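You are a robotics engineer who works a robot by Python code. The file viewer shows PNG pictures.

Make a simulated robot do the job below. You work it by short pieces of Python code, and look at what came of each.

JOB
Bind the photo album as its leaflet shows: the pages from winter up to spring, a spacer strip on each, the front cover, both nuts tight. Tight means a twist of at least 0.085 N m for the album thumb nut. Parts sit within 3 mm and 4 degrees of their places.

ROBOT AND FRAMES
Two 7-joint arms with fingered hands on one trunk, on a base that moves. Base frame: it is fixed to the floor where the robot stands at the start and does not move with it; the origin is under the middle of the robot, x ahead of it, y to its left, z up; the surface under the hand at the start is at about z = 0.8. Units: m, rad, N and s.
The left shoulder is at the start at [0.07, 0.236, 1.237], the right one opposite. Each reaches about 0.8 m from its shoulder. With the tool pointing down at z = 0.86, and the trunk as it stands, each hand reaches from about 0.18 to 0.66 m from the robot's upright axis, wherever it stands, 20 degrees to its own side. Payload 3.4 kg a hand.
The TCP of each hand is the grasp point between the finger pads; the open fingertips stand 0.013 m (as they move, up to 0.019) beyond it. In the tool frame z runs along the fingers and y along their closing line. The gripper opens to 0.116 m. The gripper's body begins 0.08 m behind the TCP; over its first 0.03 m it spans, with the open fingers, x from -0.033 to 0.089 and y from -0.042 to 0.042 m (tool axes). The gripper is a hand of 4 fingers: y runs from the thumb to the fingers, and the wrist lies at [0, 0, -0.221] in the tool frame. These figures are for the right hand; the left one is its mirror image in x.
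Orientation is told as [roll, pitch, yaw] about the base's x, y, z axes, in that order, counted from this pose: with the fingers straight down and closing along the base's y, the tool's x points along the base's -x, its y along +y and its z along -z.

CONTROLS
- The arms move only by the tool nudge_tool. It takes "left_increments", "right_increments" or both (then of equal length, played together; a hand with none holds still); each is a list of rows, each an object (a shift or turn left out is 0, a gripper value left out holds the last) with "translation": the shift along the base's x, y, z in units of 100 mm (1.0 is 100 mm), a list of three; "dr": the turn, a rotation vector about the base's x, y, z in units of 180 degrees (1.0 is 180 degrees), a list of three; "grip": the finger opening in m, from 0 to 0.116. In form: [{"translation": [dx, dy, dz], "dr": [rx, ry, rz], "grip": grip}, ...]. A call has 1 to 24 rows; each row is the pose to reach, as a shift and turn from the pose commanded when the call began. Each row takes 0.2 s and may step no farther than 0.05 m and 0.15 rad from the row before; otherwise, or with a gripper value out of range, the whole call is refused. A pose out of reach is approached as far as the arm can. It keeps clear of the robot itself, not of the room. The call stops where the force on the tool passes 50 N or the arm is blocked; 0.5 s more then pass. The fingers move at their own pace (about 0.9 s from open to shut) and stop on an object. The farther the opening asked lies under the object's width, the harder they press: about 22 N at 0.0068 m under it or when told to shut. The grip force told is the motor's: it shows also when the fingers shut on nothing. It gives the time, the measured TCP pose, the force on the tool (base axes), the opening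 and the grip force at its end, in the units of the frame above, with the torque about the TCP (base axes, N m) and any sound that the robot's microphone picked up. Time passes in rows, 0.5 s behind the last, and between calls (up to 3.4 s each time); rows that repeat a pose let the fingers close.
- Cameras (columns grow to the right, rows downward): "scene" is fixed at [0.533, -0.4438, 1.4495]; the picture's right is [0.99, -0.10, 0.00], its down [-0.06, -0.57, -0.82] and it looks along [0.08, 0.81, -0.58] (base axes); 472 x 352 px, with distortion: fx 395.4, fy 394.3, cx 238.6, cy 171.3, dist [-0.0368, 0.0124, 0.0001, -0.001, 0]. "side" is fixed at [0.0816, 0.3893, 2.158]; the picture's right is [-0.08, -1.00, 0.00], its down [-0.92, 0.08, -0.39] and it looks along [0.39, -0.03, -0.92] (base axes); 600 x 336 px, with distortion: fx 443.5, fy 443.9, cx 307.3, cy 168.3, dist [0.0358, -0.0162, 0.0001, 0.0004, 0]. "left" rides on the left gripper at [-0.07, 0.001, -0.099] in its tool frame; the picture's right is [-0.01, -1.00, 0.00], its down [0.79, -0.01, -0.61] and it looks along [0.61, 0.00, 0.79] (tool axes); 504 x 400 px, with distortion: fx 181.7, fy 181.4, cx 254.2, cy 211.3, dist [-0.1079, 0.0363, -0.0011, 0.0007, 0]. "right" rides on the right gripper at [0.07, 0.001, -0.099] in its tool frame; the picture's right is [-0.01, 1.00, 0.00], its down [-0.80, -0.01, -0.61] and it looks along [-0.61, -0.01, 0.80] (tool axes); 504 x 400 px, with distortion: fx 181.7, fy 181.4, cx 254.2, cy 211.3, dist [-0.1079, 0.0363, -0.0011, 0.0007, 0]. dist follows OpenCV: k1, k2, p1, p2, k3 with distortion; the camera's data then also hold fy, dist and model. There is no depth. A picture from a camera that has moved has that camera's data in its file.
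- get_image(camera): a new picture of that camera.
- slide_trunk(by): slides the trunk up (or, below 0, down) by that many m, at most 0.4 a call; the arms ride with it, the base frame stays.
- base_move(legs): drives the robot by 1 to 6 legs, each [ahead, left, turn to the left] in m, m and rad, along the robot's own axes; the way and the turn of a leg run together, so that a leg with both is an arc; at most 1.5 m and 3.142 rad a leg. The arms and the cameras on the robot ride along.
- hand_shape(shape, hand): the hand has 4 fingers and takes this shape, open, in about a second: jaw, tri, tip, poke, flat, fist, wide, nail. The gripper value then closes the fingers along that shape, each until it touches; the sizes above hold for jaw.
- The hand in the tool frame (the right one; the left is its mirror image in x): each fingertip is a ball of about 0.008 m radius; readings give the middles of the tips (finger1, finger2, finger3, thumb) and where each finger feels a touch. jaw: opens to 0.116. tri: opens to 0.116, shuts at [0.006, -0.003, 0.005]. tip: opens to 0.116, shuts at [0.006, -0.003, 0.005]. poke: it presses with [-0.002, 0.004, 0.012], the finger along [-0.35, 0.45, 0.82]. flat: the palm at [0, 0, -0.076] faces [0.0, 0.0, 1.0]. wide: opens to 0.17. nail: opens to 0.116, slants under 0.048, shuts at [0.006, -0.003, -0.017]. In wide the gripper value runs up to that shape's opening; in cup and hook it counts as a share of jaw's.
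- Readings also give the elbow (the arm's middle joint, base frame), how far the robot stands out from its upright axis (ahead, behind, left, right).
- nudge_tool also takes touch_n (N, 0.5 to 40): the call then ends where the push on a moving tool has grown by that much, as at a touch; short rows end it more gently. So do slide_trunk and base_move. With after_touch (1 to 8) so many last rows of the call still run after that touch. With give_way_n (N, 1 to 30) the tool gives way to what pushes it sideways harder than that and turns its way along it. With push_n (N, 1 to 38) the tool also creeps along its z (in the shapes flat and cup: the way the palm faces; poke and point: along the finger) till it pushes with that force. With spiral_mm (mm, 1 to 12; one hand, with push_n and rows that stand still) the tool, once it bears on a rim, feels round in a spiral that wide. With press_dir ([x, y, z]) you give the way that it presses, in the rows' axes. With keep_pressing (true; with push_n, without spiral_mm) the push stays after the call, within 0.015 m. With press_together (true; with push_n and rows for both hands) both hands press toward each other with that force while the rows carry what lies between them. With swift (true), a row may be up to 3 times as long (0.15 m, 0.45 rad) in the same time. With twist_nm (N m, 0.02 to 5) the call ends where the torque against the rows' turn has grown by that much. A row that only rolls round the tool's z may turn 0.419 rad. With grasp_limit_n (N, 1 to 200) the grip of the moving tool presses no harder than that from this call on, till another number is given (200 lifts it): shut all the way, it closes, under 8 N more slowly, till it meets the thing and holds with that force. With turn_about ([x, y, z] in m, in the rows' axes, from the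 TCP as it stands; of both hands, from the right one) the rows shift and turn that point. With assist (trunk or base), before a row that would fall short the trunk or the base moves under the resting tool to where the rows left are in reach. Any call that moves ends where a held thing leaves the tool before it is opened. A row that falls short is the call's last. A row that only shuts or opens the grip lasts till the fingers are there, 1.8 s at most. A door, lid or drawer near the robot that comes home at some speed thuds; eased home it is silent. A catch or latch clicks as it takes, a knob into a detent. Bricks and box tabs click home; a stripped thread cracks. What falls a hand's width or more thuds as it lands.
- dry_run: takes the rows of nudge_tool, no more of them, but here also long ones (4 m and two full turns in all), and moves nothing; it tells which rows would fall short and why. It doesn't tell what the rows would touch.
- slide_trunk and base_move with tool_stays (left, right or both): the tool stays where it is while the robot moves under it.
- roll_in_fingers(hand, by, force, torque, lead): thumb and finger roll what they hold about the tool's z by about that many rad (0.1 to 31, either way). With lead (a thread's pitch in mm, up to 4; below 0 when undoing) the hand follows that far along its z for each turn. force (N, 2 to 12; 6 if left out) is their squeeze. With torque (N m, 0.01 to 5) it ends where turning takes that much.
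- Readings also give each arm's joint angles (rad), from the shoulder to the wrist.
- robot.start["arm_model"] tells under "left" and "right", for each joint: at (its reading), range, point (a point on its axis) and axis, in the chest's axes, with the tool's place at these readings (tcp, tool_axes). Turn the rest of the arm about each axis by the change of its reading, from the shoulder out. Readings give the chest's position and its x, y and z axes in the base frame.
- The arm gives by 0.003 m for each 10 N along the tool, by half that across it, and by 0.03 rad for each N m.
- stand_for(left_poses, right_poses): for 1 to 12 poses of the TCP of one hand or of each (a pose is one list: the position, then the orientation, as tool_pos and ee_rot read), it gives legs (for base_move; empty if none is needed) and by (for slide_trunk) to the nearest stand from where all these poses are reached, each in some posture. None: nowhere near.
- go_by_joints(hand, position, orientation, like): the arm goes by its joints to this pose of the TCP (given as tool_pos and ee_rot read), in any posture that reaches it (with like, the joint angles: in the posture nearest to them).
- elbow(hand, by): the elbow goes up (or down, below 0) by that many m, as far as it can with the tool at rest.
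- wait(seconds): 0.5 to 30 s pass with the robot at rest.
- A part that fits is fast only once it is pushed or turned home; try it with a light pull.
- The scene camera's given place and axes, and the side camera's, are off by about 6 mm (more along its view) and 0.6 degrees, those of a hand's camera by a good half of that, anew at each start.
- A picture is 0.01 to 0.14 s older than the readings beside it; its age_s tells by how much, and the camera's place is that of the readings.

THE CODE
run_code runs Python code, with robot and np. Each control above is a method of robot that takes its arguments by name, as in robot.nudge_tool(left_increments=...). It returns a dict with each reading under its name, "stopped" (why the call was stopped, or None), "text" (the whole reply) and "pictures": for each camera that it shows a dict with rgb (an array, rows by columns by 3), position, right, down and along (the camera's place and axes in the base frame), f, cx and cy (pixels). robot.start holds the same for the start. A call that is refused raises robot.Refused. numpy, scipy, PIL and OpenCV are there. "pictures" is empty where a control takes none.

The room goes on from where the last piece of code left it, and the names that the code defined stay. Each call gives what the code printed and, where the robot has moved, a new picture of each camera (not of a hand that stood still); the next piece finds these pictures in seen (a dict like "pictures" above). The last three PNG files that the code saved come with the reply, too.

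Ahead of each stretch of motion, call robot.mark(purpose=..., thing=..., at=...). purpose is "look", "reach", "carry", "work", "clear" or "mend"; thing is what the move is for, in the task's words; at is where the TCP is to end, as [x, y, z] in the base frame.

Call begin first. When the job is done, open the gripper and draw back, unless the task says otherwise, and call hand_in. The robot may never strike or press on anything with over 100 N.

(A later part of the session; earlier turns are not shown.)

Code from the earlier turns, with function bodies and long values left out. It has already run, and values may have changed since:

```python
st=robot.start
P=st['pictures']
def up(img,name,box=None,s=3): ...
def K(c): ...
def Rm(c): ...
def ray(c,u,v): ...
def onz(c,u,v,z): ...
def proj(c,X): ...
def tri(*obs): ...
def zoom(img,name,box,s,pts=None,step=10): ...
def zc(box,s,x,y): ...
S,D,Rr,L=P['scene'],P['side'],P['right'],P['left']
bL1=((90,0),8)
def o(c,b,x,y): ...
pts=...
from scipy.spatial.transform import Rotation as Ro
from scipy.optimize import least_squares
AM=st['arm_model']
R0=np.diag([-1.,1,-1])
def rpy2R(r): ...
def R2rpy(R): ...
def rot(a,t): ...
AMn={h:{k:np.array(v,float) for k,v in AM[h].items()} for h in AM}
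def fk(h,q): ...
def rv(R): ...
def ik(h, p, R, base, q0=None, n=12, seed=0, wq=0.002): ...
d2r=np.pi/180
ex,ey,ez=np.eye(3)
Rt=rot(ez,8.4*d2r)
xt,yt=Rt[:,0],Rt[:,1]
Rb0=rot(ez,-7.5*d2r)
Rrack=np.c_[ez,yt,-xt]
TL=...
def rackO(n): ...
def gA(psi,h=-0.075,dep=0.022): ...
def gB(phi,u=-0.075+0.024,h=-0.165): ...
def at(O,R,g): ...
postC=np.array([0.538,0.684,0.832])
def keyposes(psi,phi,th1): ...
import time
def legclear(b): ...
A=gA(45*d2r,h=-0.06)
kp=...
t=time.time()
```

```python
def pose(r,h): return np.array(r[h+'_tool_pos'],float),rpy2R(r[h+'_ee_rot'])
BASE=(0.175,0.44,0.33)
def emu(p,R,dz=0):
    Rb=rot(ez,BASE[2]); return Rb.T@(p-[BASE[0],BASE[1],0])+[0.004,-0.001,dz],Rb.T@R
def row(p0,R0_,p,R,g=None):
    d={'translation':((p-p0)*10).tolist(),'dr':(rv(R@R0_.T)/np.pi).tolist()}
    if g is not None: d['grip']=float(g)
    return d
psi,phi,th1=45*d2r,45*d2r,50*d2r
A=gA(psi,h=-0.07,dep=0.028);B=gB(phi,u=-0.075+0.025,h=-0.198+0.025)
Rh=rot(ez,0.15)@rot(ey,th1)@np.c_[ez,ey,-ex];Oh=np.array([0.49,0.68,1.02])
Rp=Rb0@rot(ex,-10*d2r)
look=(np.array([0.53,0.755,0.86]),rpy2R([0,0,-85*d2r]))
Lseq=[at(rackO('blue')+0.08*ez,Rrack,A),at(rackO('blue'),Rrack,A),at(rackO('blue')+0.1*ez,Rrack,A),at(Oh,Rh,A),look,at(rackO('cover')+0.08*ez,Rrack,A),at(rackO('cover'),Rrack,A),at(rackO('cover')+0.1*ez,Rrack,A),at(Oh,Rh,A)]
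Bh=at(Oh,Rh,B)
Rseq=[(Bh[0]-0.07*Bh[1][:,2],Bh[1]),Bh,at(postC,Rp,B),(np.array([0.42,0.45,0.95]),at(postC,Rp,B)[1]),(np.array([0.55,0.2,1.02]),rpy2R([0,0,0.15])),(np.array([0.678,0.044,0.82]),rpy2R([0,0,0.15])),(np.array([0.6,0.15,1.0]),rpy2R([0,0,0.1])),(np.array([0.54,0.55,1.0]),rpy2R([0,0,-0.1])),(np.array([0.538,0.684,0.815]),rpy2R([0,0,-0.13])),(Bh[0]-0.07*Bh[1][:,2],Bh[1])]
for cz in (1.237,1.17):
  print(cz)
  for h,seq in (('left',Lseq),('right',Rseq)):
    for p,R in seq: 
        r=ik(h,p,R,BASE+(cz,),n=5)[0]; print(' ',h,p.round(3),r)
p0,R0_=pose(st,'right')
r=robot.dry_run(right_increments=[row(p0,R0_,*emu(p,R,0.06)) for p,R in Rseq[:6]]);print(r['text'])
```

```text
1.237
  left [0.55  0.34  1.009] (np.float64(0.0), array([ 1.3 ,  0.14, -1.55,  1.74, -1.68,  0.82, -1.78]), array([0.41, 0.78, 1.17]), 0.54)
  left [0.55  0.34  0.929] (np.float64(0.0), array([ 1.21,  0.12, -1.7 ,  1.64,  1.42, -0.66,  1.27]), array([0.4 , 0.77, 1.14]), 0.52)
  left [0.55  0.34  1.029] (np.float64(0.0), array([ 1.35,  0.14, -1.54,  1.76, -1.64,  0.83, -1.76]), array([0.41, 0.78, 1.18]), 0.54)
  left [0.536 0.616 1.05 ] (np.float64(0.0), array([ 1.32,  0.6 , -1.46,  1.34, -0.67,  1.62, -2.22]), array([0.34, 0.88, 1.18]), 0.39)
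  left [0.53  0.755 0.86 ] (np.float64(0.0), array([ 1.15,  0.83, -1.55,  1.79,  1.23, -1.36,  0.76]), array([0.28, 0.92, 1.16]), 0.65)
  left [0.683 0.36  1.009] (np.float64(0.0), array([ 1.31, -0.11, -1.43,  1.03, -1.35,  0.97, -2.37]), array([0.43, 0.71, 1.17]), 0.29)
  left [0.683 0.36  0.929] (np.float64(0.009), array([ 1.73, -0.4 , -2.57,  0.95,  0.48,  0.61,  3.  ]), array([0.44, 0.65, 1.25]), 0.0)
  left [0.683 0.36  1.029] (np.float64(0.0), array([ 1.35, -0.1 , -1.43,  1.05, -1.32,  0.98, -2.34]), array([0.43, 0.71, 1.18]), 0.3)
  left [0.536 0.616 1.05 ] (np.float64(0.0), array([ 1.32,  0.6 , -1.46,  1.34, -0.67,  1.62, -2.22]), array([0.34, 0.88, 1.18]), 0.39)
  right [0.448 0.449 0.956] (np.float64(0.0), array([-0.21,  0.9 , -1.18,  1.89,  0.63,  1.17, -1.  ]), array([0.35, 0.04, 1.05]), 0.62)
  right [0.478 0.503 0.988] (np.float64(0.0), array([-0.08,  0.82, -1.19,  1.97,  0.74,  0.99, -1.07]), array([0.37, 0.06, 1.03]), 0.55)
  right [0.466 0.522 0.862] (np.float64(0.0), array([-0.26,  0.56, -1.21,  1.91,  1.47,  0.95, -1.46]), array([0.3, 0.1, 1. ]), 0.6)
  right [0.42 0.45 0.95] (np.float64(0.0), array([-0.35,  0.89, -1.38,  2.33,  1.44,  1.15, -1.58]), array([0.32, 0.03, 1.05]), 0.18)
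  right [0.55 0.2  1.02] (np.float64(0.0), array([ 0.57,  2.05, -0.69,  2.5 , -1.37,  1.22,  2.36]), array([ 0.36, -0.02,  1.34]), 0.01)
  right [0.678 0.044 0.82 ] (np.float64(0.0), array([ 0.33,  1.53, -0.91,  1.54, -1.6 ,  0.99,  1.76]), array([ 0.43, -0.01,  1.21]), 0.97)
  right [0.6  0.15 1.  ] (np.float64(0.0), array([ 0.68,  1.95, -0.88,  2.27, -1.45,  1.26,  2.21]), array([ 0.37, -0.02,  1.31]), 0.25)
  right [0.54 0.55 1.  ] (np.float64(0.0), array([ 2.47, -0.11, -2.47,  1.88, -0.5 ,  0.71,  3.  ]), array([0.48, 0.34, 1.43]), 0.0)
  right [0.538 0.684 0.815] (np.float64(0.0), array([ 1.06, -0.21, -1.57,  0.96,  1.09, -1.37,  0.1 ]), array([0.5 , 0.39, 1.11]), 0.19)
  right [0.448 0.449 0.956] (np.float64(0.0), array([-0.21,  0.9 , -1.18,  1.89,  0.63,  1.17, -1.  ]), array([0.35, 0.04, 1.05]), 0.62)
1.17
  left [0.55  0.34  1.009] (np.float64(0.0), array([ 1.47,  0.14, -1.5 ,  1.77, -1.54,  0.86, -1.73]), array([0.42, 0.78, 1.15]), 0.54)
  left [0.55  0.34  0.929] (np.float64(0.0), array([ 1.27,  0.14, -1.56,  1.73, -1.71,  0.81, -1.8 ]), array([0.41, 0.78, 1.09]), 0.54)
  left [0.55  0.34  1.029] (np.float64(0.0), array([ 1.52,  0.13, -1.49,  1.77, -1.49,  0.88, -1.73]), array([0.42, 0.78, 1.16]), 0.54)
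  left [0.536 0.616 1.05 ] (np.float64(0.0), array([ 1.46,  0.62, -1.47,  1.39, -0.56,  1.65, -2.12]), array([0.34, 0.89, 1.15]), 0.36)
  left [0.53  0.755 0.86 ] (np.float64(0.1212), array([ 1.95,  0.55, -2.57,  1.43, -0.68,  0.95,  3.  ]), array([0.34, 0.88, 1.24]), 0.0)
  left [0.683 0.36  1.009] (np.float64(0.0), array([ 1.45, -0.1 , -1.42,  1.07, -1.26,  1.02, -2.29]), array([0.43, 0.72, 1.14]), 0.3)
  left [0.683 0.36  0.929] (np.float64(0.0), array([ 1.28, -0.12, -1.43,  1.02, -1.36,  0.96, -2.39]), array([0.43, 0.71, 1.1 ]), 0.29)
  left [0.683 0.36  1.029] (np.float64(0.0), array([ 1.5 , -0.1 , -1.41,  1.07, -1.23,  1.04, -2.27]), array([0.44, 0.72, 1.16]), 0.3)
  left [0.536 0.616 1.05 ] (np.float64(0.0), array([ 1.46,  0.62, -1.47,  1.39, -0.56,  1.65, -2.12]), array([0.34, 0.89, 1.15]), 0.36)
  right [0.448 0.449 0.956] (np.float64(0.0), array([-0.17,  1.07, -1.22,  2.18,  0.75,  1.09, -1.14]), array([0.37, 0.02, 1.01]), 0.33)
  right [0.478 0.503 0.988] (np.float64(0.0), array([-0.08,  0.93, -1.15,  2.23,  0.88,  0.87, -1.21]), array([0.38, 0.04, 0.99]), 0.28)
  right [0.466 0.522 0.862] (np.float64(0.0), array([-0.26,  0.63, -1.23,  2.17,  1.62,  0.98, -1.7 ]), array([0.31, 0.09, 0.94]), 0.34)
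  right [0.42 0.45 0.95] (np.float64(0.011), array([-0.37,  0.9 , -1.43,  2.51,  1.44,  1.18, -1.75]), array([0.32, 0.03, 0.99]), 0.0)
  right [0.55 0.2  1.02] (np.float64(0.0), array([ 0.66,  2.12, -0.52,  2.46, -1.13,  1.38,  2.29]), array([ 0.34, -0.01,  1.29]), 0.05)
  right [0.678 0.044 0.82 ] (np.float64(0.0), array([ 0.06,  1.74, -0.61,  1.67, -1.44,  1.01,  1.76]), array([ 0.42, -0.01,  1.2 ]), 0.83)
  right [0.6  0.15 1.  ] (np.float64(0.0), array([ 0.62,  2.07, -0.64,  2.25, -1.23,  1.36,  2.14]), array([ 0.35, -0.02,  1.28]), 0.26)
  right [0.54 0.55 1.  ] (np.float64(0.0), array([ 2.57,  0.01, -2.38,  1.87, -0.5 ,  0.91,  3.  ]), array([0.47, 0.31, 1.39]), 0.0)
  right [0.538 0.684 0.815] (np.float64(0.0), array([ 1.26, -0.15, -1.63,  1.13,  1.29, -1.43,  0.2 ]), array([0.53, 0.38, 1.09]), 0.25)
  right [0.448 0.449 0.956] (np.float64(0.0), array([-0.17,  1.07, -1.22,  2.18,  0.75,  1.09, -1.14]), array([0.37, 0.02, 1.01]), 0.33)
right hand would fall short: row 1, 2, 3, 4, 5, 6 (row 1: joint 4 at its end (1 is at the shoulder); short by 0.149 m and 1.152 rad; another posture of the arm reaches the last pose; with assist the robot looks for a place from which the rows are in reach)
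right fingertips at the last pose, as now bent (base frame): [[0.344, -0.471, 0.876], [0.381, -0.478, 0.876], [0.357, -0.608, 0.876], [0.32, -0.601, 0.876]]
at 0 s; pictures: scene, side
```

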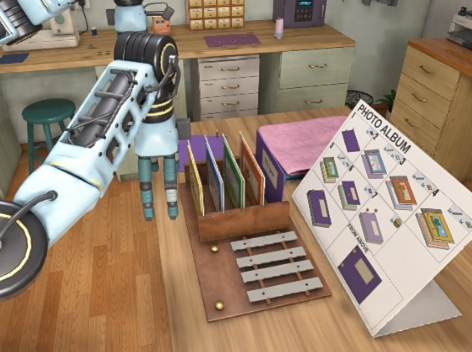

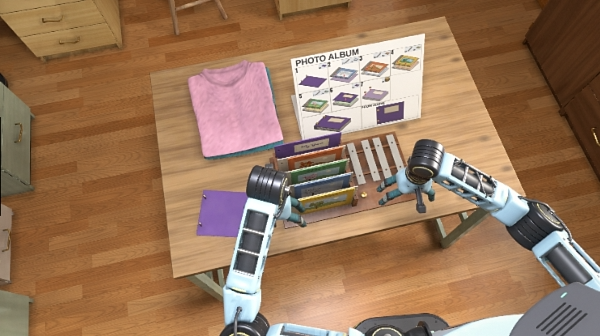

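```python
BASE=(0.125,0.50,0.33)
psi,phi,th1=-35*d2r,0*d2r,55*d2r
A=gA(psi,h=-0.105,dep=0.025);B=gB(phi,u=-0.075+0.022,h=-0.15)
Rh=rot(ez,0.0)@rot(ey,th1)@np.c_[ez,ey,-ex];Oh=np.array([0.50,0.68,1.03])
Rp=Rb0@rot(ex,-10*d2r)
look=(np.array([0.529,0.615,0.875]),rpy2R([0,0,-97.5*d2r]))
Bh=at(Oh,Rh,B)
Lseq=[(Bh[0]-0.06*Bh[1][:,2],Bh[1]),Bh,at(postC,Rp,B),(at(postC,Rp,B)[0]-0.06*Rp[:,0],at(postC,Rp,B)[1]),(Bh[0]-0.06*Bh[1][:,2],Bh[1])]
Rseq=[at(rackO('blue')+0.08*ez,Rrack,A),at(rackO('blue'),Rrack,A),at(rackO('blue')+0.165*ez+0.08*yt,Rrack,A),at(Oh,Rh,A),look,(np.array([0.58,0.45,1.0]),rpy2R([0,0,-1.0])),(np.array([0.65,0.15,1.0]),rpy2R([0,0,0.])),(np.array([0.678,0.044,0.82]),rpy2R([0,0,0.15])),(np.array([0.65,0.15,1.0]),rpy2R([0,0,0.1])),(np.array([0.56,0.55,1.0]),rpy2R([0,0,-0.1])),(np.array([0.538,0.684,0.815]),rpy2R([0,0,-0.13])),(np.array([0.54,0.55,1.0]),rpy2R([0,0,-0.8])),at(rackO('yellow')+0.08*ez,Rrack,A),at(rackO('yellow'),Rrack,A),at(rackO('yellow')+0.165*ez+0.08*yt,Rrack,A),at(Oh,Rh,A),at(rackO('cover')+0.165*ez+0.08*yt,Rrack,A),at(rackO('cover'),Rrack,A)]
def follow(h,seq,q,base):
    p,R,_=fk(h,q);Rb=rot(ez,base[2]);p=Rb@p+[base[0],base[1],base[3]];R=Rb@R
    for p1,R1 in seq:
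        w=rv(R1@R.T)
        for s in (0.25,0.5,0.75,1):
            r=ik(h,p+(p1-p)*s,Ro.from_rotvec(w*s).as_matrix()@R,base,q0=q)[0];q=r[1]
        p,R=p1,R1;print('  ',h,p.round(3),float(r[0]),r[1],r[2],r[3])
for cz in (1.237,):
    follow('left',Lseq,AMn['left']['at'],BASE+(cz,));follow('right',Rseq,AMn['right']['at'],BASE+(cz,))
p0,R0_=pose(st,'right')
r=robot.dry_run(right_increments=[row(p0,R0_,*emu(p,R)) for p,R in Rseq[:8]]);print(r['text'])
p0,R0_=pose(st,'left')
r=robot.dry_run(left_increments=[row(p0,R0_,*emu(p,R)) for p,R in Lseq]);print(r['text']);print(r.keys())
```

```text
left [0.407 0.53  0.965] 0.2209 [ 1.94 -0.4  -2.39  2.2  -2.86  2.01 -0.47] [0.38 0.7  1.31] 0.0
   left [0.457 0.53  1.   ] 0.1848 [ 2.   -0.4  -2.38  2.16 -2.86  2.01 -0.47] [0.37 0.7  1.32] 0.0
   left [0.466 0.544 0.858] 0.1209 [ 1.55 -0.4  -2.54  2.   -2.86  1.84 -0.35] [0.38 0.71 1.21] 0.0
   left [0.407 0.552 0.858] 0.1289 [ 1.48 -0.4  -2.56  2.11 -2.86  2.01 -0.31] [0.38 0.71 1.19] 0.0
   left [0.407 0.53  0.965] 0.2209 [ 1.94 -0.4  -2.39  2.2  -2.86  2.01 -0.47] [0.38 0.7  1.31] 0.0
   right [0.555 0.306 1.012] 0.0 [ 1.17  1.83 -1.37  2.13  2.15 -1.12  0.29] [0.32 0.03 1.26] 0.39
   right [0.555 0.306 0.932] 0.0 [ 0.86  1.74 -1.34  2.04  2.14 -0.89  0.15] [0.35 0.03 1.25] 0.47
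   right [0.543 0.385 1.097] 0.0 [ 1.15  1.68 -1.02  2.25  2.14 -1.23  0.71] [0.36 0.04 1.25] 0.26
   right [0.541 0.575 1.059] 0.0 [ 0.98  0.7  -0.97  1.53  2.19 -1.54  1.39] [0.5  0.21 1.13] 0.47
   right [0.529 0.615 0.875] 0.0 [ 1.28  0.35 -1.68  1.64  1.28 -1.39  1.79] [0.53 0.32 1.16] 0.61
   right [0.58 0.45 1.  ] 0.0 [ 1.62  0.97 -1.68  2.05  1.57 -1.5   0.84] [0.5  0.16 1.24] 0.47
   right [0.65 0.15 1.  ] 0.0 [ 0.11  1.81 -0.34  1.76  1.77 -1.31 -1.13] [0.37 0.05 1.29] 0.7
   right [0.678 0.044 0.82 ] 0.0 [ 0.44  1.33 -0.82  1.11  1.53 -1.15 -1.7 ] [0.4  0.07 1.17] 0.86
   right [0.65 0.15 1.  ] 0.0 [ 0.11  1.81 -0.34  1.77  1.77 -1.31 -1.23] [0.37 0.05 1.29] 0.7
   right [0.56 0.55 1.  ] 0.0128 [-1.15  2.57  1.07  1.92  1.82 -1.19  0.07] [0.52 0.25 1.32] 0.0
   right [0.538 0.684 0.815] 0.1904 [-1.15  2.57  0.76  2.07  1.59 -0.66  0.25] [0.52 0.24 1.32] 0.0
   right [0.54 0.55 1.  ] 0.0114 [-1.15  2.57  1.08  1.98  1.81 -1.19  0.84] [0.52 0.25 1.32] 0.0
   right [0.511 0.299 1.012] 0.0 [-0.68  0.9   0.81  2.28  1.75 -1.65  0.48] [0.26 0.06 1.1 ] 0.23
   right [0.511 0.299 0.932] 0.0 [-0.68  0.81  0.6   2.19  1.56 -1.53  0.32] [0.24 0.07 1.08] 0.32
   right [0.499 0.378 1.097] 0.0 [-0.42  1.18  0.72  2.42  1.94 -1.55  0.9 ] [0.34 0.05 1.15] 0.09
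   right [0.541 0.575 1.059] 0.0485 [-1.15  2.33  0.92  1.75  2.86 -1.11  1.02] [0.51 0.19 1.3 ] 0.0
   right [0.677 0.404 1.097] 0.0 [-0.76  2.03  0.67  1.66  2.46 -1.13  0.37] [0.45 0.11 1.32] 0.39
   right [0.689 0.325 0.932] 0.0001 [-1.09  2.02  0.49  1.46  2.64 -0.92 -0.14] [0.46 0.11 1.27] 0.06
every row is in reach
right fingertips at the last pose, as now bent (base frame): [[0.371, -0.544, 0.816], [0.409, -0.551, 0.816], [0.385, -0.681, 0.816], [0.348, -0.674, 0.816]]
left hand would fall short: row 1, 2, 3, 4, 5 (row 1: joint 4 at its end (1 is at the shoulder); short by 0.44 m and 2.112 rad; another posture of the arm reaches the last pose; with assist the robot looks for a place from which the rows are in reach)
left fingertips at the last pose, as now bent (base frame): [[0.242, -0.073, 1.023], [0.254, -0.037, 1.023], [0.326, -0.061, 0.915], [0.313, -0.097, 0.915]]
dict_keys(['stopped', 'text', 'left hand would fall short', 'left fingertips at the last pose, as now bent (base frame)', 'pictures'])
at 0 s; pictures: scene, side
```

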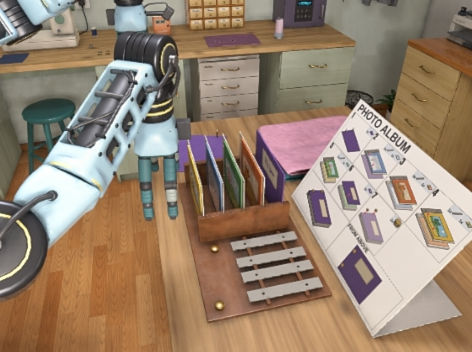

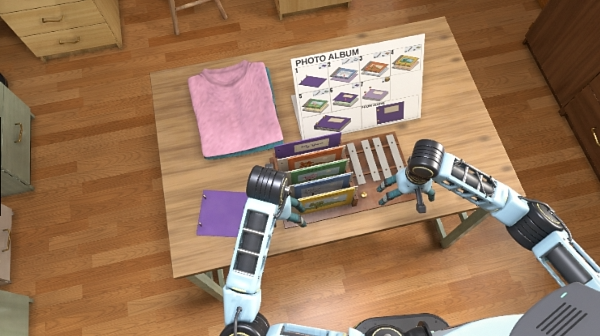

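```python
def pl(p,R): return list(map(float,p))+list(map(float,R2rpy(R)))
flip=np.diag([-1.,-1,1])
for BASE in [(0.125,0.50,0.33),(0.09,0.52,0.2)]:
  print(BASE)
  for F in (np.eye(3),flip):
    for p,R in Lseq[:4]:
        r=ik('left',p,R@F,BASE+(1.237,),n=8); print('  ',p.round(3),[(float(a[0]),a[1].tolist(),a[2].tolist(),a[3]) for a in r[:1]])
    r=robot.stand_for(left_poses=[pl(*emu(p,R@F)) for p,R in Lseq[:4]]);print(r['text'])
```

```text
(0.125, 0.5, 0.33)
   [0.407 0.53  0.965] [(0.0, [-0.11, 0.22, -1.32, 1.47, 0.74, 1.35, -0.96], [0.08, 0.77, 0.97], 0.62)]
   [0.457 0.53  1.   ] [(0.0, [-0.05, 0.18, -1.26, 1.55, 0.79, 1.2, -1.0], [0.1, 0.76, 0.96], 0.58)]
   [0.466 0.544 0.858] [(0.0001, [-0.02, 0.36, -1.33, 1.64, -1.74, -0.9, 2.12], [0.09, 0.81, 0.97], 0.76)]
   [0.407 0.552 0.858] [(0.0, [-0.22, 0.44, -1.27, 1.73, 1.22, 0.91, -0.97], [0.04, 0.82, 0.98], 0.79)]
legs: []
by: 0.0
   [0.407 0.53  0.965] [(0.0, [-0.18, 0.2, -1.24, 1.47, 0.65, 1.31, 2.23], [0.07, 0.76, 0.97], 0.6)]
   [0.457 0.53  1.   ] [(0.0, [0.16, 0.22, -1.5, 1.55, -2.09, -1.36, -1.12], [0.15, 0.79, 0.97], 0.62)]
   [0.466 0.544 0.858] [(0.0, [0.04, 0.37, -1.4, 1.64, -1.68, -0.95, -1.03], [0.1, 0.82, 0.97], 0.77)]
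   [0.407 0.552 0.858] [(0.0, [-0.06, 0.47, -1.45, 1.73, -1.77, -1.03, -1.02], [0.07, 0.83, 0.98], 0.79)]
legs: []
by: 0.0
(0.09, 0.52, 0.2)
   [0.407 0.53  0.965] [(0.0, [-0.12, 0.14, -1.21, 1.41, 0.74, 1.36, -0.98], [0.09, 0.77, 0.96], 0.54)]
   [0.457 0.53  1.   ] [(0.0001, [0.07, 0.16, -1.29, 1.49, 0.96, 1.3, -1.09], [0.13, 0.78, 0.96], 0.56)]
   [0.466 0.544 0.858] [(0.0, [-0.06, 0.29, -1.2, 1.59, 1.39, 0.9, -1.04], [0.09, 0.81, 0.97], 0.69)]
   [0.407 0.552 0.858] [(0.0, [-0.19, 0.38, -1.23, 1.68, 1.3, 0.98, -1.02], [0.05, 0.83, 0.98], 0.78)]
legs: [[0.0, -0.075, 0.0]]
by: 0.0
   [0.407 0.53  0.965] [(0.0, [-0.14, 0.13, -1.18, 1.41, 0.71, 1.34, 2.18], [0.08, 0.77, 0.96], 0.53)]
   [0.457 0.53  1.   ] [(0.0, [0.18, 0.18, -1.42, 1.49, -2.06, -1.39, -1.15], [0.16, 0.79, 0.97], 0.58)]
   [0.466 0.544 0.858] [(0.0, [0.05, 0.32, -1.34, 1.59, -1.63, -1.01, -1.06], [0.12, 0.83, 0.97], 0.72)]
   [0.407 0.552 0.858] [(0.0, [-0.07, 0.41, -1.37, 1.68, -1.72, -1.08, -1.05], [0.08, 0.84, 0.98], 0.81)]
legs: [[0.0, -0.075, 0.0]]
by: 0.0
at 0 s; pictures: scene, side
```

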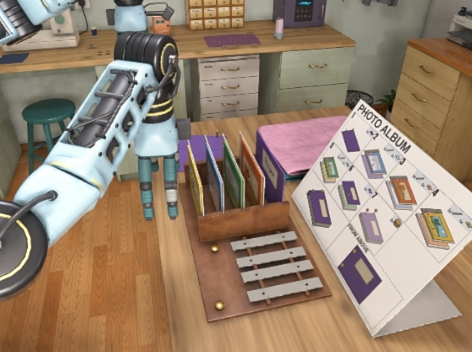

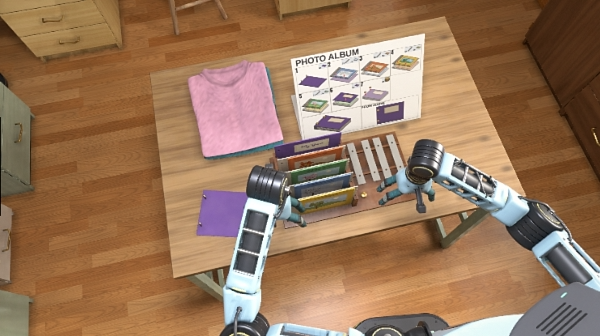

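```python
BASE=(0.125,0.50,0.33)
robot.mark(purpose="reach",thing="winter page",at=[0.53,0.74,1.046])
r=robot.base_move(legs=[[0.202,0.477,0.333]])
print(r['text']); cur=r
```

```text
time: 3.7
left_tool_pos: [0.3318, 1.0574, 1.1331]
left_ee_rot: [-0.002, 0.002, 0.348]
left_ft_force: [0.4, -0.9, 0.3]
left_wrist_torque: [-0.01, 0.0, 0.02]
left_width: 0.1159
left_gripper_force: 0.0
left_shape: jaw
left_fingertips: [[-0.0187, 0.0668, 0.0051], [0.0194, 0.0661, 0.005], [0.0189, -0.0662, 0.0047], [-0.0187, -0.066, 0.0053]]
left_joint angles: [0.951, 1.433, -0.522, 1.817, -1.545, 2.011, -1.225]
left_elbow: [0.056, 1.0233, 1.2285]
right_tool_pos: [0.5136, 0.755, 1.046]
right_ee_rot: [-0.004, 0.002, 0.35]
right_ft_force: [-0.2, 0.3, 0.0]
right_wrist_torque: [-0.03, -0.07, -0.01]
right_width: 0.1159
right_gripper_force: 0.2
right_shape: jaw
right_fingertips: [[0.0192, 0.0659, 0.0045], [-0.0189, 0.0654, 0.0053], [-0.0186, -0.0658, 0.0047], [0.02, -0.0664, 0.0049]]
right_joint angles: [1.215, -0.209, -0.979, 1.18, 0.939, -1.991, -0.431]
right_elbow: [0.4653, 0.4699, 1.1621]
trunk travel left (down, up): [-0.744, 0.196]
robot x, y, heading: [0.1071, 0.5078, 0.348]
stands out: [0.512, 0.263, 0.571, 0.295]
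chest position: [0.1117, 0.5097, 1.2368]
chest axes: [[0.9393, 0.3431, -0.0028], [-0.3431, 0.9393, -0.0028], [0.0016, 0.0036, 1.0]]
at 4 s; pictures: scene, right, left, side
```

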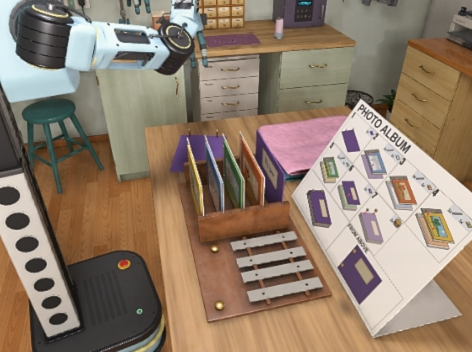

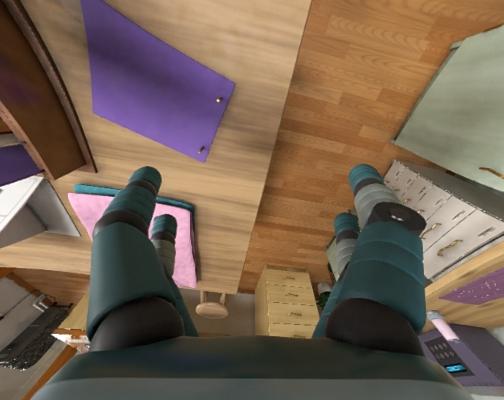

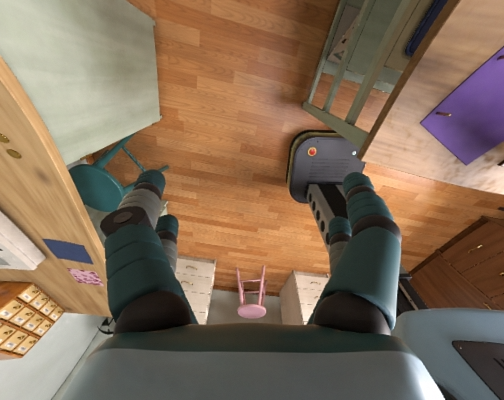

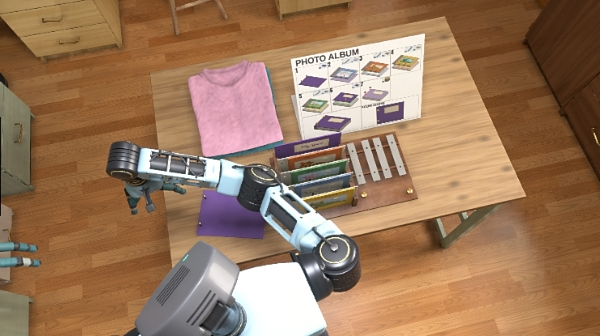

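```python
V1=dict(seen)
zoom(V1['right']['rgb'],'a.png',(170,70,250,175),11)
zoom(V1['right']['rgb'],'b.png',(0,0,170,260),5)
zoom(V1['left']['rgb'],'c.png',(405,85,504,175),11)
```

```text
at 4 s; pictures: a.png, b.png, c.png
```

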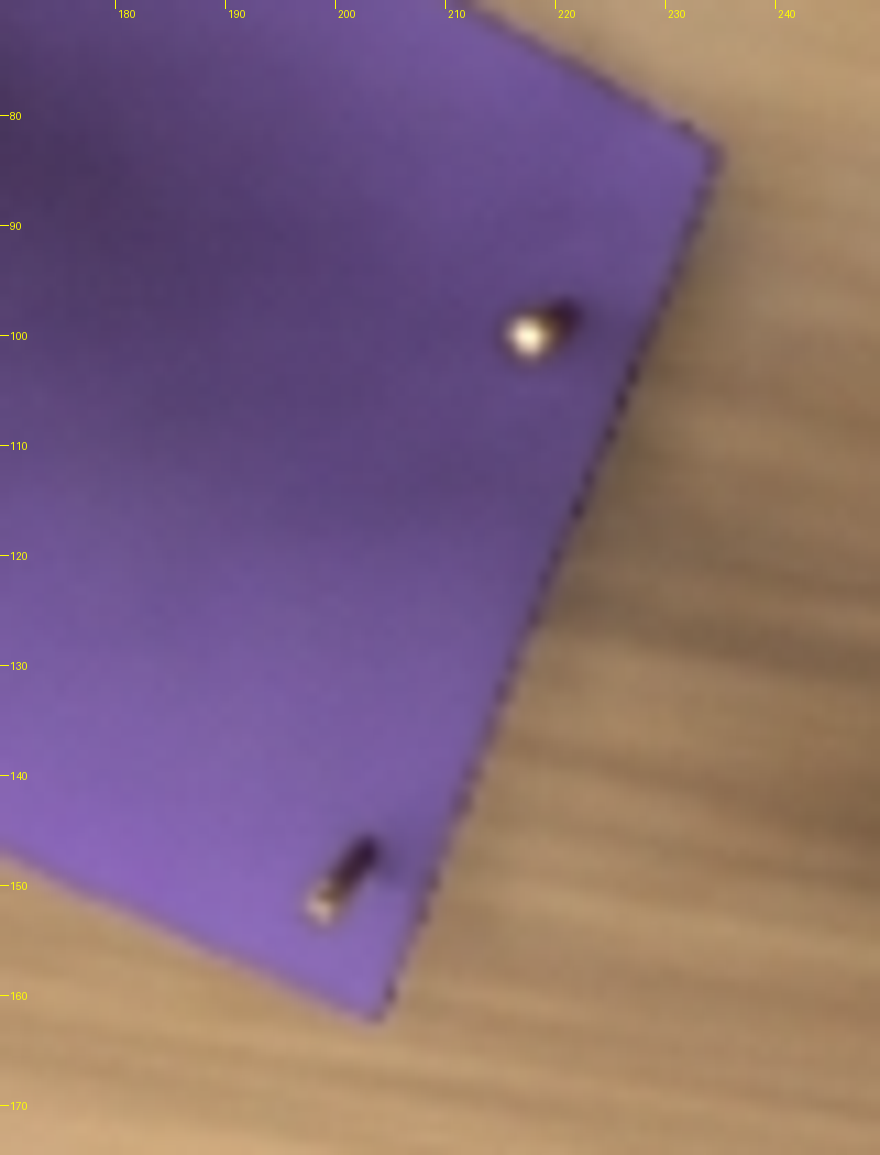

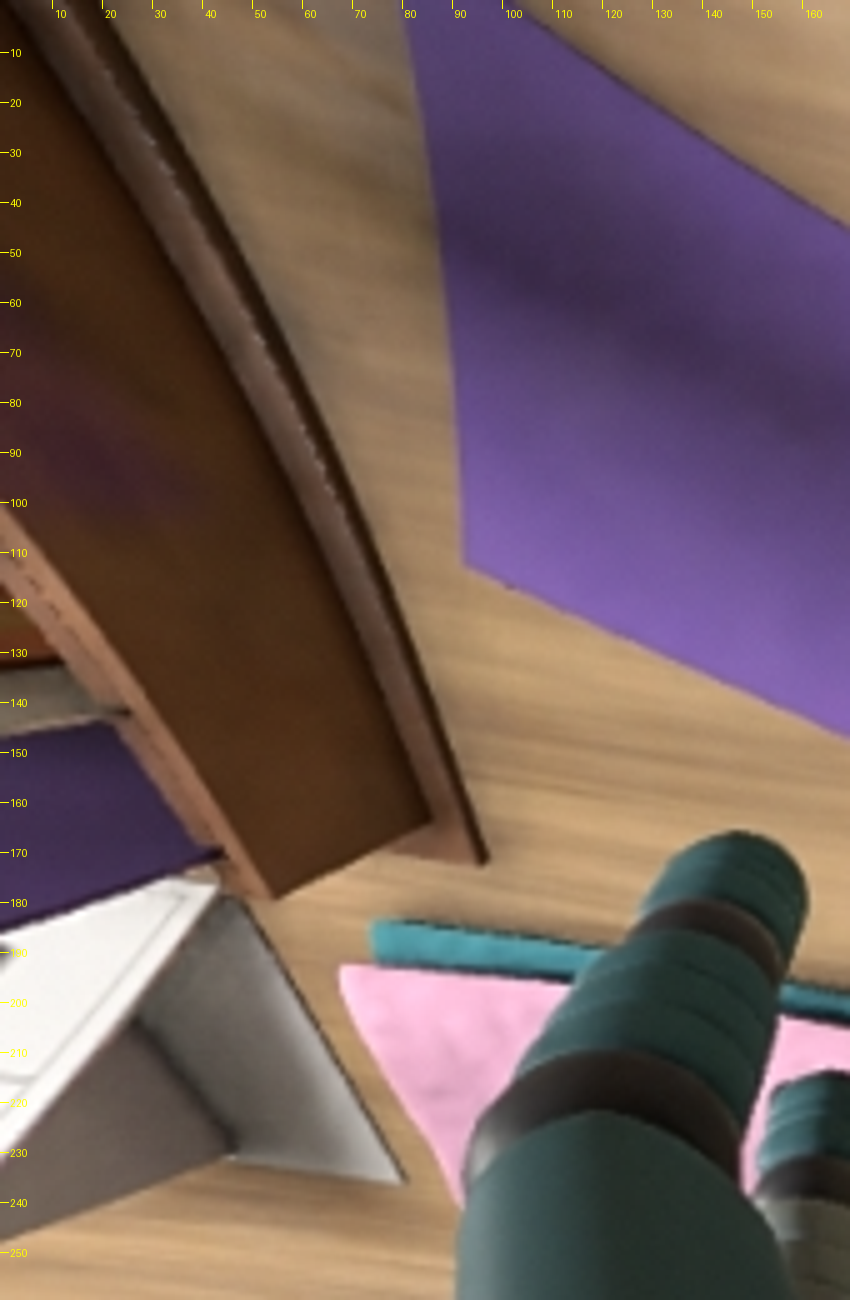

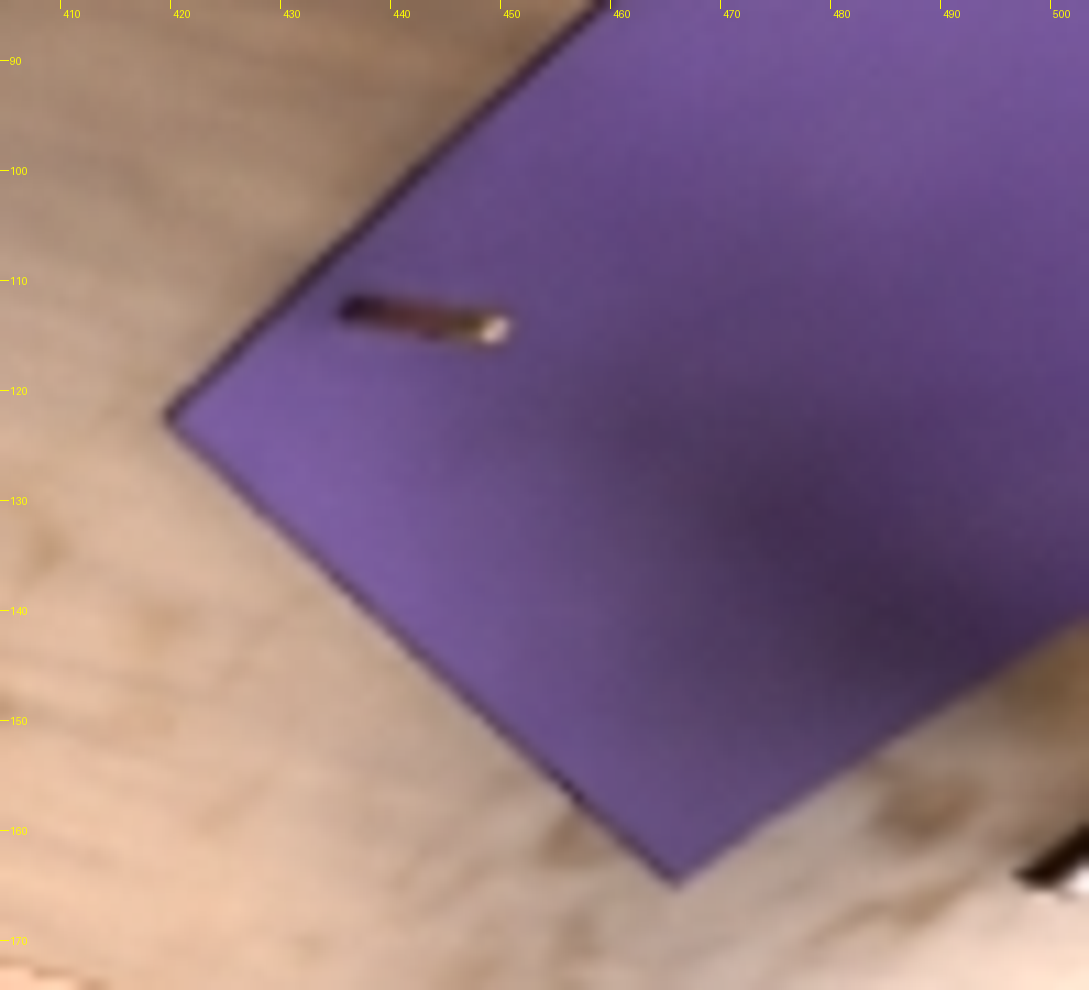

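```python
for k,c in P.items(): c['name']=k
for k,c in V1.items(): c['name']=k
R1,L1=V1['right'],V1['left']
b1=((170,70),11);b2=((0,0),5);b3=((405,85),11)
pts['postNbase']+= [o(R1,b1,562,317),o(L1,b3,352,309)]
pts['postNtop']+= [o(R1,b1,524,339),o(L1,b3,503,330)]
pts['postFbase']+= [o(R1,b1,366,850)]
pts['postFtop']+= [o(R1,b1,316,912)]
pts['bcNL']+= [o(R1,b1,722,152),o(L1,b3,170,419)]
pts['bcFL']+= [o(R1,b1,381,1022)]
pts['bcNR']=[o(L,bL1,1108,788),o(L1,b3,678,882)]
pts['tabNL']=[(L,120,144),(D,174,277)]
pts['tabNR']=[(Rr,36,153),(D,526,197)]
def corr(c,x):
    Rc=Rm(c);c2=dict(c);R2=Ro.from_rotvec(x[3:]).as_matrix()@Rc
    c2['position']=np.array(c['position'])+Rc.T@x[:3];c2['right'],c2['down'],c2['along']=R2;return c2
names=['scene','side','right','left']
def BA(pts,extra=None):
    keys=list(pts);X0=np.array([tri(*pts[k])[0] for k in keys])
    sig={'scene':[.005,.005,.008]+[.008]*3,'side':[.005,.005,.008]+[.008]*3,'right':[.0025]*3+[.005]*3,'left':[.0025]*3+[.005]*3}
    def f(x):
        cc={n:x[6*i:6*i+6] for i,n in enumerate(names)};X=x[24:].reshape(-1,3);res=[];cache={}
        for k,Xk in zip(keys,X):
            for c,u,v in pts[k]:
                if id(c) not in cache: cache[id(c)]=corr(c,cc[c['name']])
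                res+=list((proj(cache[id(c)],Xk)[0]-[u,v])/0.4)
        for n in names: res+=list(cc[n]/sig[n])
        if extra: res+=list(extra(dict(zip(keys,X)),cc))
        return np.array(res)
    r=least_squares(f,np.r_[np.zeros(24),X0.ravel()],loss='soft_l1',x_scale=0.003)
    return {n:r.x[6*i:6*i+6] for i,n in enumerate(names)},dict(zip(keys,r.x[24:].reshape(-1,3))),r
CC,X,r_=BA(pts)
print({k:v.round(4) for k,v in CC.items()},np.sqrt(np.mean(r_.fun**2)))
for k,v in X.items(): print(k,v.round(4))
for a,b in [('s1n','s1f'),('s2n','s2f'),('s3n','s3f'),('s4n','s4f'),('postNbase','postFbase'),('postNtop','postFtop'),('bcNL','bcFL'),('bcNL','bcNR'),('oTL','oTR'),('bTL','bTR'),('gTL','gTR'),('cTL','cTR')]:
    d=X[b]-X[a];print(a,b,np.linalg.norm(d).round(4),np.degrees(np.arctan2(d[1],d[0])).round(1))
```

```text
{'scene': array([-0.0035,  0.0018, -0.001 , -0.0074, -0.004 ,  0.012 ]), 'side': array([-0.0013, -0.003 ,  0.0009,  0.0025, -0.0028,  0.0024]), 'right': array([ 0.0001,  0.0003,  0.0001,  0.0005,  0.0066, -0.0002]), 'left': array([-0.0005,  0.0001,  0.0001,  0.0007, -0.0005, -0.0001])} 0.42660370188129687
s1n [0.6118 0.1725 0.825 ]
s1f [0.7    0.1857 0.8254]
s2n [0.6193 0.1234 0.8247]
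s2f [0.708  0.137  0.8246]
s3n [0.6256 0.0841 0.8243]
s3f [0.7141 0.0974 0.8245]
s4n [0.6322 0.0369 0.8244]
s4f [0.7208 0.0497 0.8249]
nut1 [0.5456 0.1679 0.82  ]
nut2 [0.5468 0.0201 0.8199]
trayNR [ 0.5236 -0.0055  0.8102]
trayFR [0.7673 0.031  0.8133]
trayNL [0.4594 0.4258 0.8124]
yTR [0.5235 0.2058 0.9652]
yTL [0.4941 0.411  0.9552]
bTR [0.5683 0.2146 0.9645]
bTL [0.5374 0.4172 0.9643]
gTR [0.6124 0.2196 0.9649]
gTL [0.5816 0.4245 0.9637]
oTR [0.6564 0.2261 0.9645]
oTL [0.6258 0.4314 0.9623]
cTR [0.7018 0.2341 0.9626]
cTL [0.6703 0.4385 0.9625]
oHole [0.6275 0.4194 0.9345]
postFbase [0.5782 0.6737 0.8107]
postFtop [0.5789 0.6728 0.8396]
postNbase [0.4907 0.6856 0.8049]
postNtop [0.4912 0.6852 0.836 ]
bcNL [0.4631 0.702  0.8044]
bcFL [0.609  0.6816 0.8091]
bcNR [0.4332 0.4949 0.8047]
tabNL [0.3405 0.767  0.8027]
tabNR [ 0.5023 -0.354   0.8023]
s1n s1f 0.0892 8.5
s2n s2f 0.0898 8.7
s3n s3f 0.0896 8.5
s4n s4f 0.0895 8.2
postNbase postFbase 0.0885 -7.8
postNtop postFtop 0.0886 -8.0
bcNL bcFL 0.1474 -8.0
bcNL bcNR 0.2092 -98.2
oTL oTR 0.2076 -81.5
bTL bTR 0.2049 -81.3
gTL gTR 0.2073 -81.4
cTL cTR 0.2069 -81.2
at 4 s; pictures: none, as the robot has not moved
```

```python
def slerp(Ra,Rb,s): return Ro.from_rotvec(rv(Rb@Ra.T)*s).as_matrix()@Ra
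def mix(a,b,s): return (a[0]+(b[0]-a[0])*s,slerp(a[1],b[1],s))
def plen(a,b,v=0.047,w=0.142): return max(np.linalg.norm(b[0]-a[0])/v,np.linalg.norm(rv(b[1]@a[1].T))/w)
def dense(wps,rad=1.2):
    # polyline with rounded corners; rad in rows
    out=[wps[0]]
    for i in range(1,len(wps)):
        a,b=wps[i-1],wps[i]
        if i<len(wps)-1:
            c=wps[i+1];la,lc=max(plen(a,b),1e-6),max(plen(b,c),1e-6)
            ri=b[2] if len(b)>2 else rad
            s=mix(b,a,min(0.5,ri/la));e=mix(b,c,min(0.5,ri/lc));st_=out[-1]
            out+=[mix(st_,s,t) for t in np.linspace(0,1,12)[1:]]
            out+=[mix(mix(s,b,t),mix(b,e,t),t) for t in np.linspace(0,1,10)[1:]]
        else:
            st_=out[-1];out+=[mix(st_,b,t) for t in np.linspace(0,1,12)[1:]]
    cum=np.r_[0,np.cumsum([plen(out[i],out[i+1])+1e-9 for i in range(len(out)-1)])]
    return out,cum
def profile(n,ease=2):
    v=np.ones(n)
    for i in range(min(ease,n//2)):
        v[i]=min(v[i],(i+1)/(ease+1));v[n-1-i]=min(v[n-1-i],(i+1)/(ease+1))
    return np.cumsum(v)/v.sum(),v.max()/v.sum()
def sample(wps,n=None,speed=1.0,ease=2,rad=1.2):
    out,cum=dense(wps,rad);Lg=cum[-1]
    if n is None:
        n=1
        while profile(n,ease)[1]*Lg>speed: n+=1
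    s=profile(n,ease)[0]*Lg;res=[]
    for x in s:
        i=min(np.searchsorted(cum,x-1e-12),len(cum)-1);i=max(i,1)
        res.append(mix(out[i-1],out[i],min(1,(x-cum[i-1])/(cum[i]-cum[i-1]))))
    return res
CMD={}
def here(h): return CMD[h] if h in CMD else pose(cur,h)
def rows_of(h,ps,g=None):
    p0,R0_=here(h);out=[]
    for i,q in enumerate(ps):
        gi=g[i] if isinstance(g,(list,np.ndarray)) else g
        out.append(row(p0,R0_,q[0],q[1],gi))
    return out
def brief(r):
    print('t',r['time'],'stopped:',r['stopped'])
    for h in ('left','right'):
        print(' ',h,r[h+'_tool_pos'],r[h+'_ee_rot'],'F',r[h+'_ft_force'],'T',r[h+'_wrist_torque'],'w',r[h+'_width'],'gf',r[h+'_gripper_force'],'q',r[h+'_joint angles'])
    known=('time','left_tool','left_ee','left_ft','left_wr','left_wi','left_gr','left_sh','left_fingertips','left_j','left_el','right_tool','right_ee','right_ft','right_wr','right_wi','right_gr','right_sh','right_fingertips','right_j','right_el','trunk','robot x','stands','chest')
    for l in r['text'].split('\n'):
        if l.strip() and not l.startswith(known): print('  |',l)
def play(left=None,right=None,gl=None,gr=None,dry=False,quiet=False,**kw):
    global cur
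    n=max(len(left or []),len(right or []));args={}
    for h,ps,g in (('left',left,gl),('right',right,gr)):
        if ps:
            ps=list(ps)+[ps[-1]]*(n-len(ps))
            if isinstance(g,(list,np.ndarray)): g=list(g)+[g[-1]]*(n-len(g))
            args[h+'_increments']=rows_of(h,ps,g)
    if dry:
        r=robot.dry_run(**args);print(n,'rows:',r['text'].split('\n')[0] if 'every row' in r['text'] else r['text']);return 'every row' in r['text']
    r=robot.nudge_tool(**args,**kw);cur=r
    for h,ps in (('left',left),('right',right)):
        if ps:
            if r['stopped'] or kw.get('push_n') or kw.get('give_way_n'): CMD.pop(h,None)
            else:
                CMD[h]=(ps[-1][0],ps[-1][1]);m=pose(r,h)
                if not quiet: print('  err',h,((m[0]-CMD[h][0])*1000).round(1),rv(m[1]@CMD[h][1].T).round(4))
    if not quiet: brief(r)
    return r
def ramp(a,b,n,i0=0,i1=None):
    i1=n if i1 is None else i1
    return [float(a+(b-a)*np.clip((i+1-i0)/(i1-i0),0,1)) for i in range(n)]
Rt=rot(ez,8.6*d2r);xt,yt=Rt[:,0],Rt[:,1];Rrack=np.c_[ez,yt,-xt]
mid={'yellow':(X['bTL']+X['bTR'])/2-0.0448*xt,'blue':(X['bTL']+X['bTR'])/2,'green':(X['gTL']+X['gTR'])/2,'orange':(X['oTL']+X['oTR'])/2,'cover':(X['cTL']+X['cTR'])/2}
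def rackO(n): return np.r_[mid[n][:2],0.961]-0.075*ez+0.093*yt-0.001*xt
A=gA(-35*d2r,h=-0.103,dep=0.022)
G=at(rackO('blue'),Rrack,A);pre=(G[0]+0.058*ez-0.012*yt,G[1]);print(G[0],pre[0])
a=here('right')
via=(np.array([0.56,0.45,1.05]),slerp(a[1],pre[1],0.75))
ps=sample([a,via,pre],rad=3)
if play(right=ps,dry=True):
    robot.mark(purpose="reach",thing="winter page",at=G[0].tolist())
    play(right=ps,gr=ramp(0.116,0.026,len(ps),0,len(ps)-3))
```

```text
[0.55336384 0.30586905 0.939     ] [0.55515826 0.29400397 0.997     ]
16 rows: every row is in reach
  err right [ 1.2 -3.7  0.6] [ 0.0012 -0.0006  0.0021]
t 7.9 stopped: None
  left [0.3331, 1.0548, 1.1344] [-0.001, 0.002, 0.348] F [0.2, 0.5, -0.3] T [0.0, 0.0, 0.0] w 0.1159 gf 0.1 q [0.951, 1.429, -0.522, 1.812, -1.548, 2.011, -1.229]
  right [0.5564, 0.2903, 0.9976] [0.001, 0.612, -1.418] F [-0.1, -0.2, 0.9] T [-0.02, 0.01, -0.03] w 0.0249 gf 0.1 q [0.609, 1.927, -0.998, 2.04, 2.374, -0.993, 0.031]
  | right joints allow a turn about the tool's z of: [3.316, -3.142]
at 8 s; pictures: scene, right, side
```

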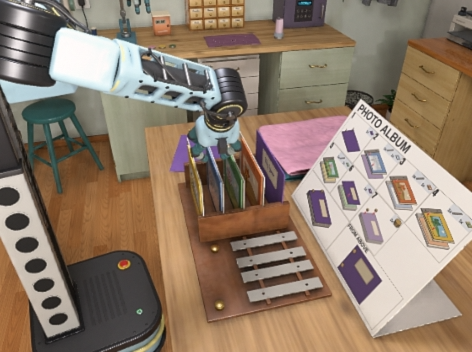

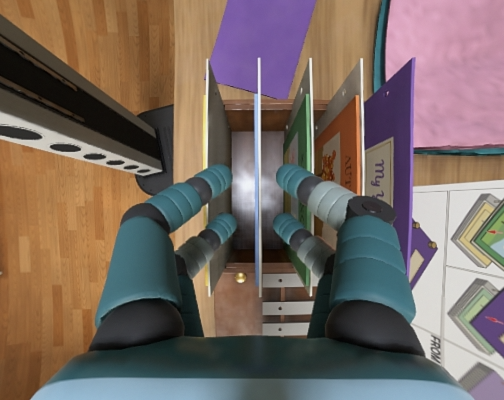

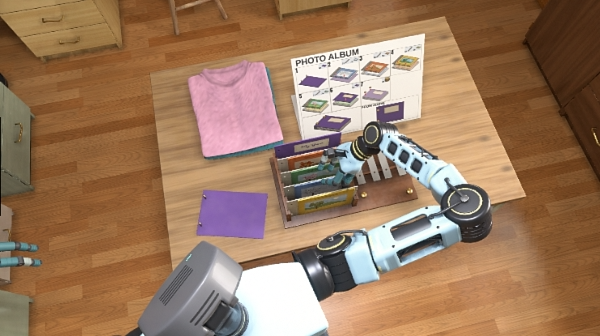

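```python
V2=dict(seen)
for k,c in V2.items(): c['name']=k
CMD.clear()
print(cur['right_fingertips'])
zoom(V2['right']['rgb'],'a.png',(240,140,440,360),6)
zoom(V2['right']['rgb'],'b.png',(80,140,280,360),6)
zoom(V2['right']['rgb'],'c.png',(195,45,425,175),6)
```

```text
[[0.0195, 0.0203, 0.0043], [-0.0189, 0.0204, 0.0037], [-0.0195, -0.0207, 0.0054], [0.0192, -0.0214, 0.0048]]
at 8 s; pictures: a.png, b.png, c.png
```

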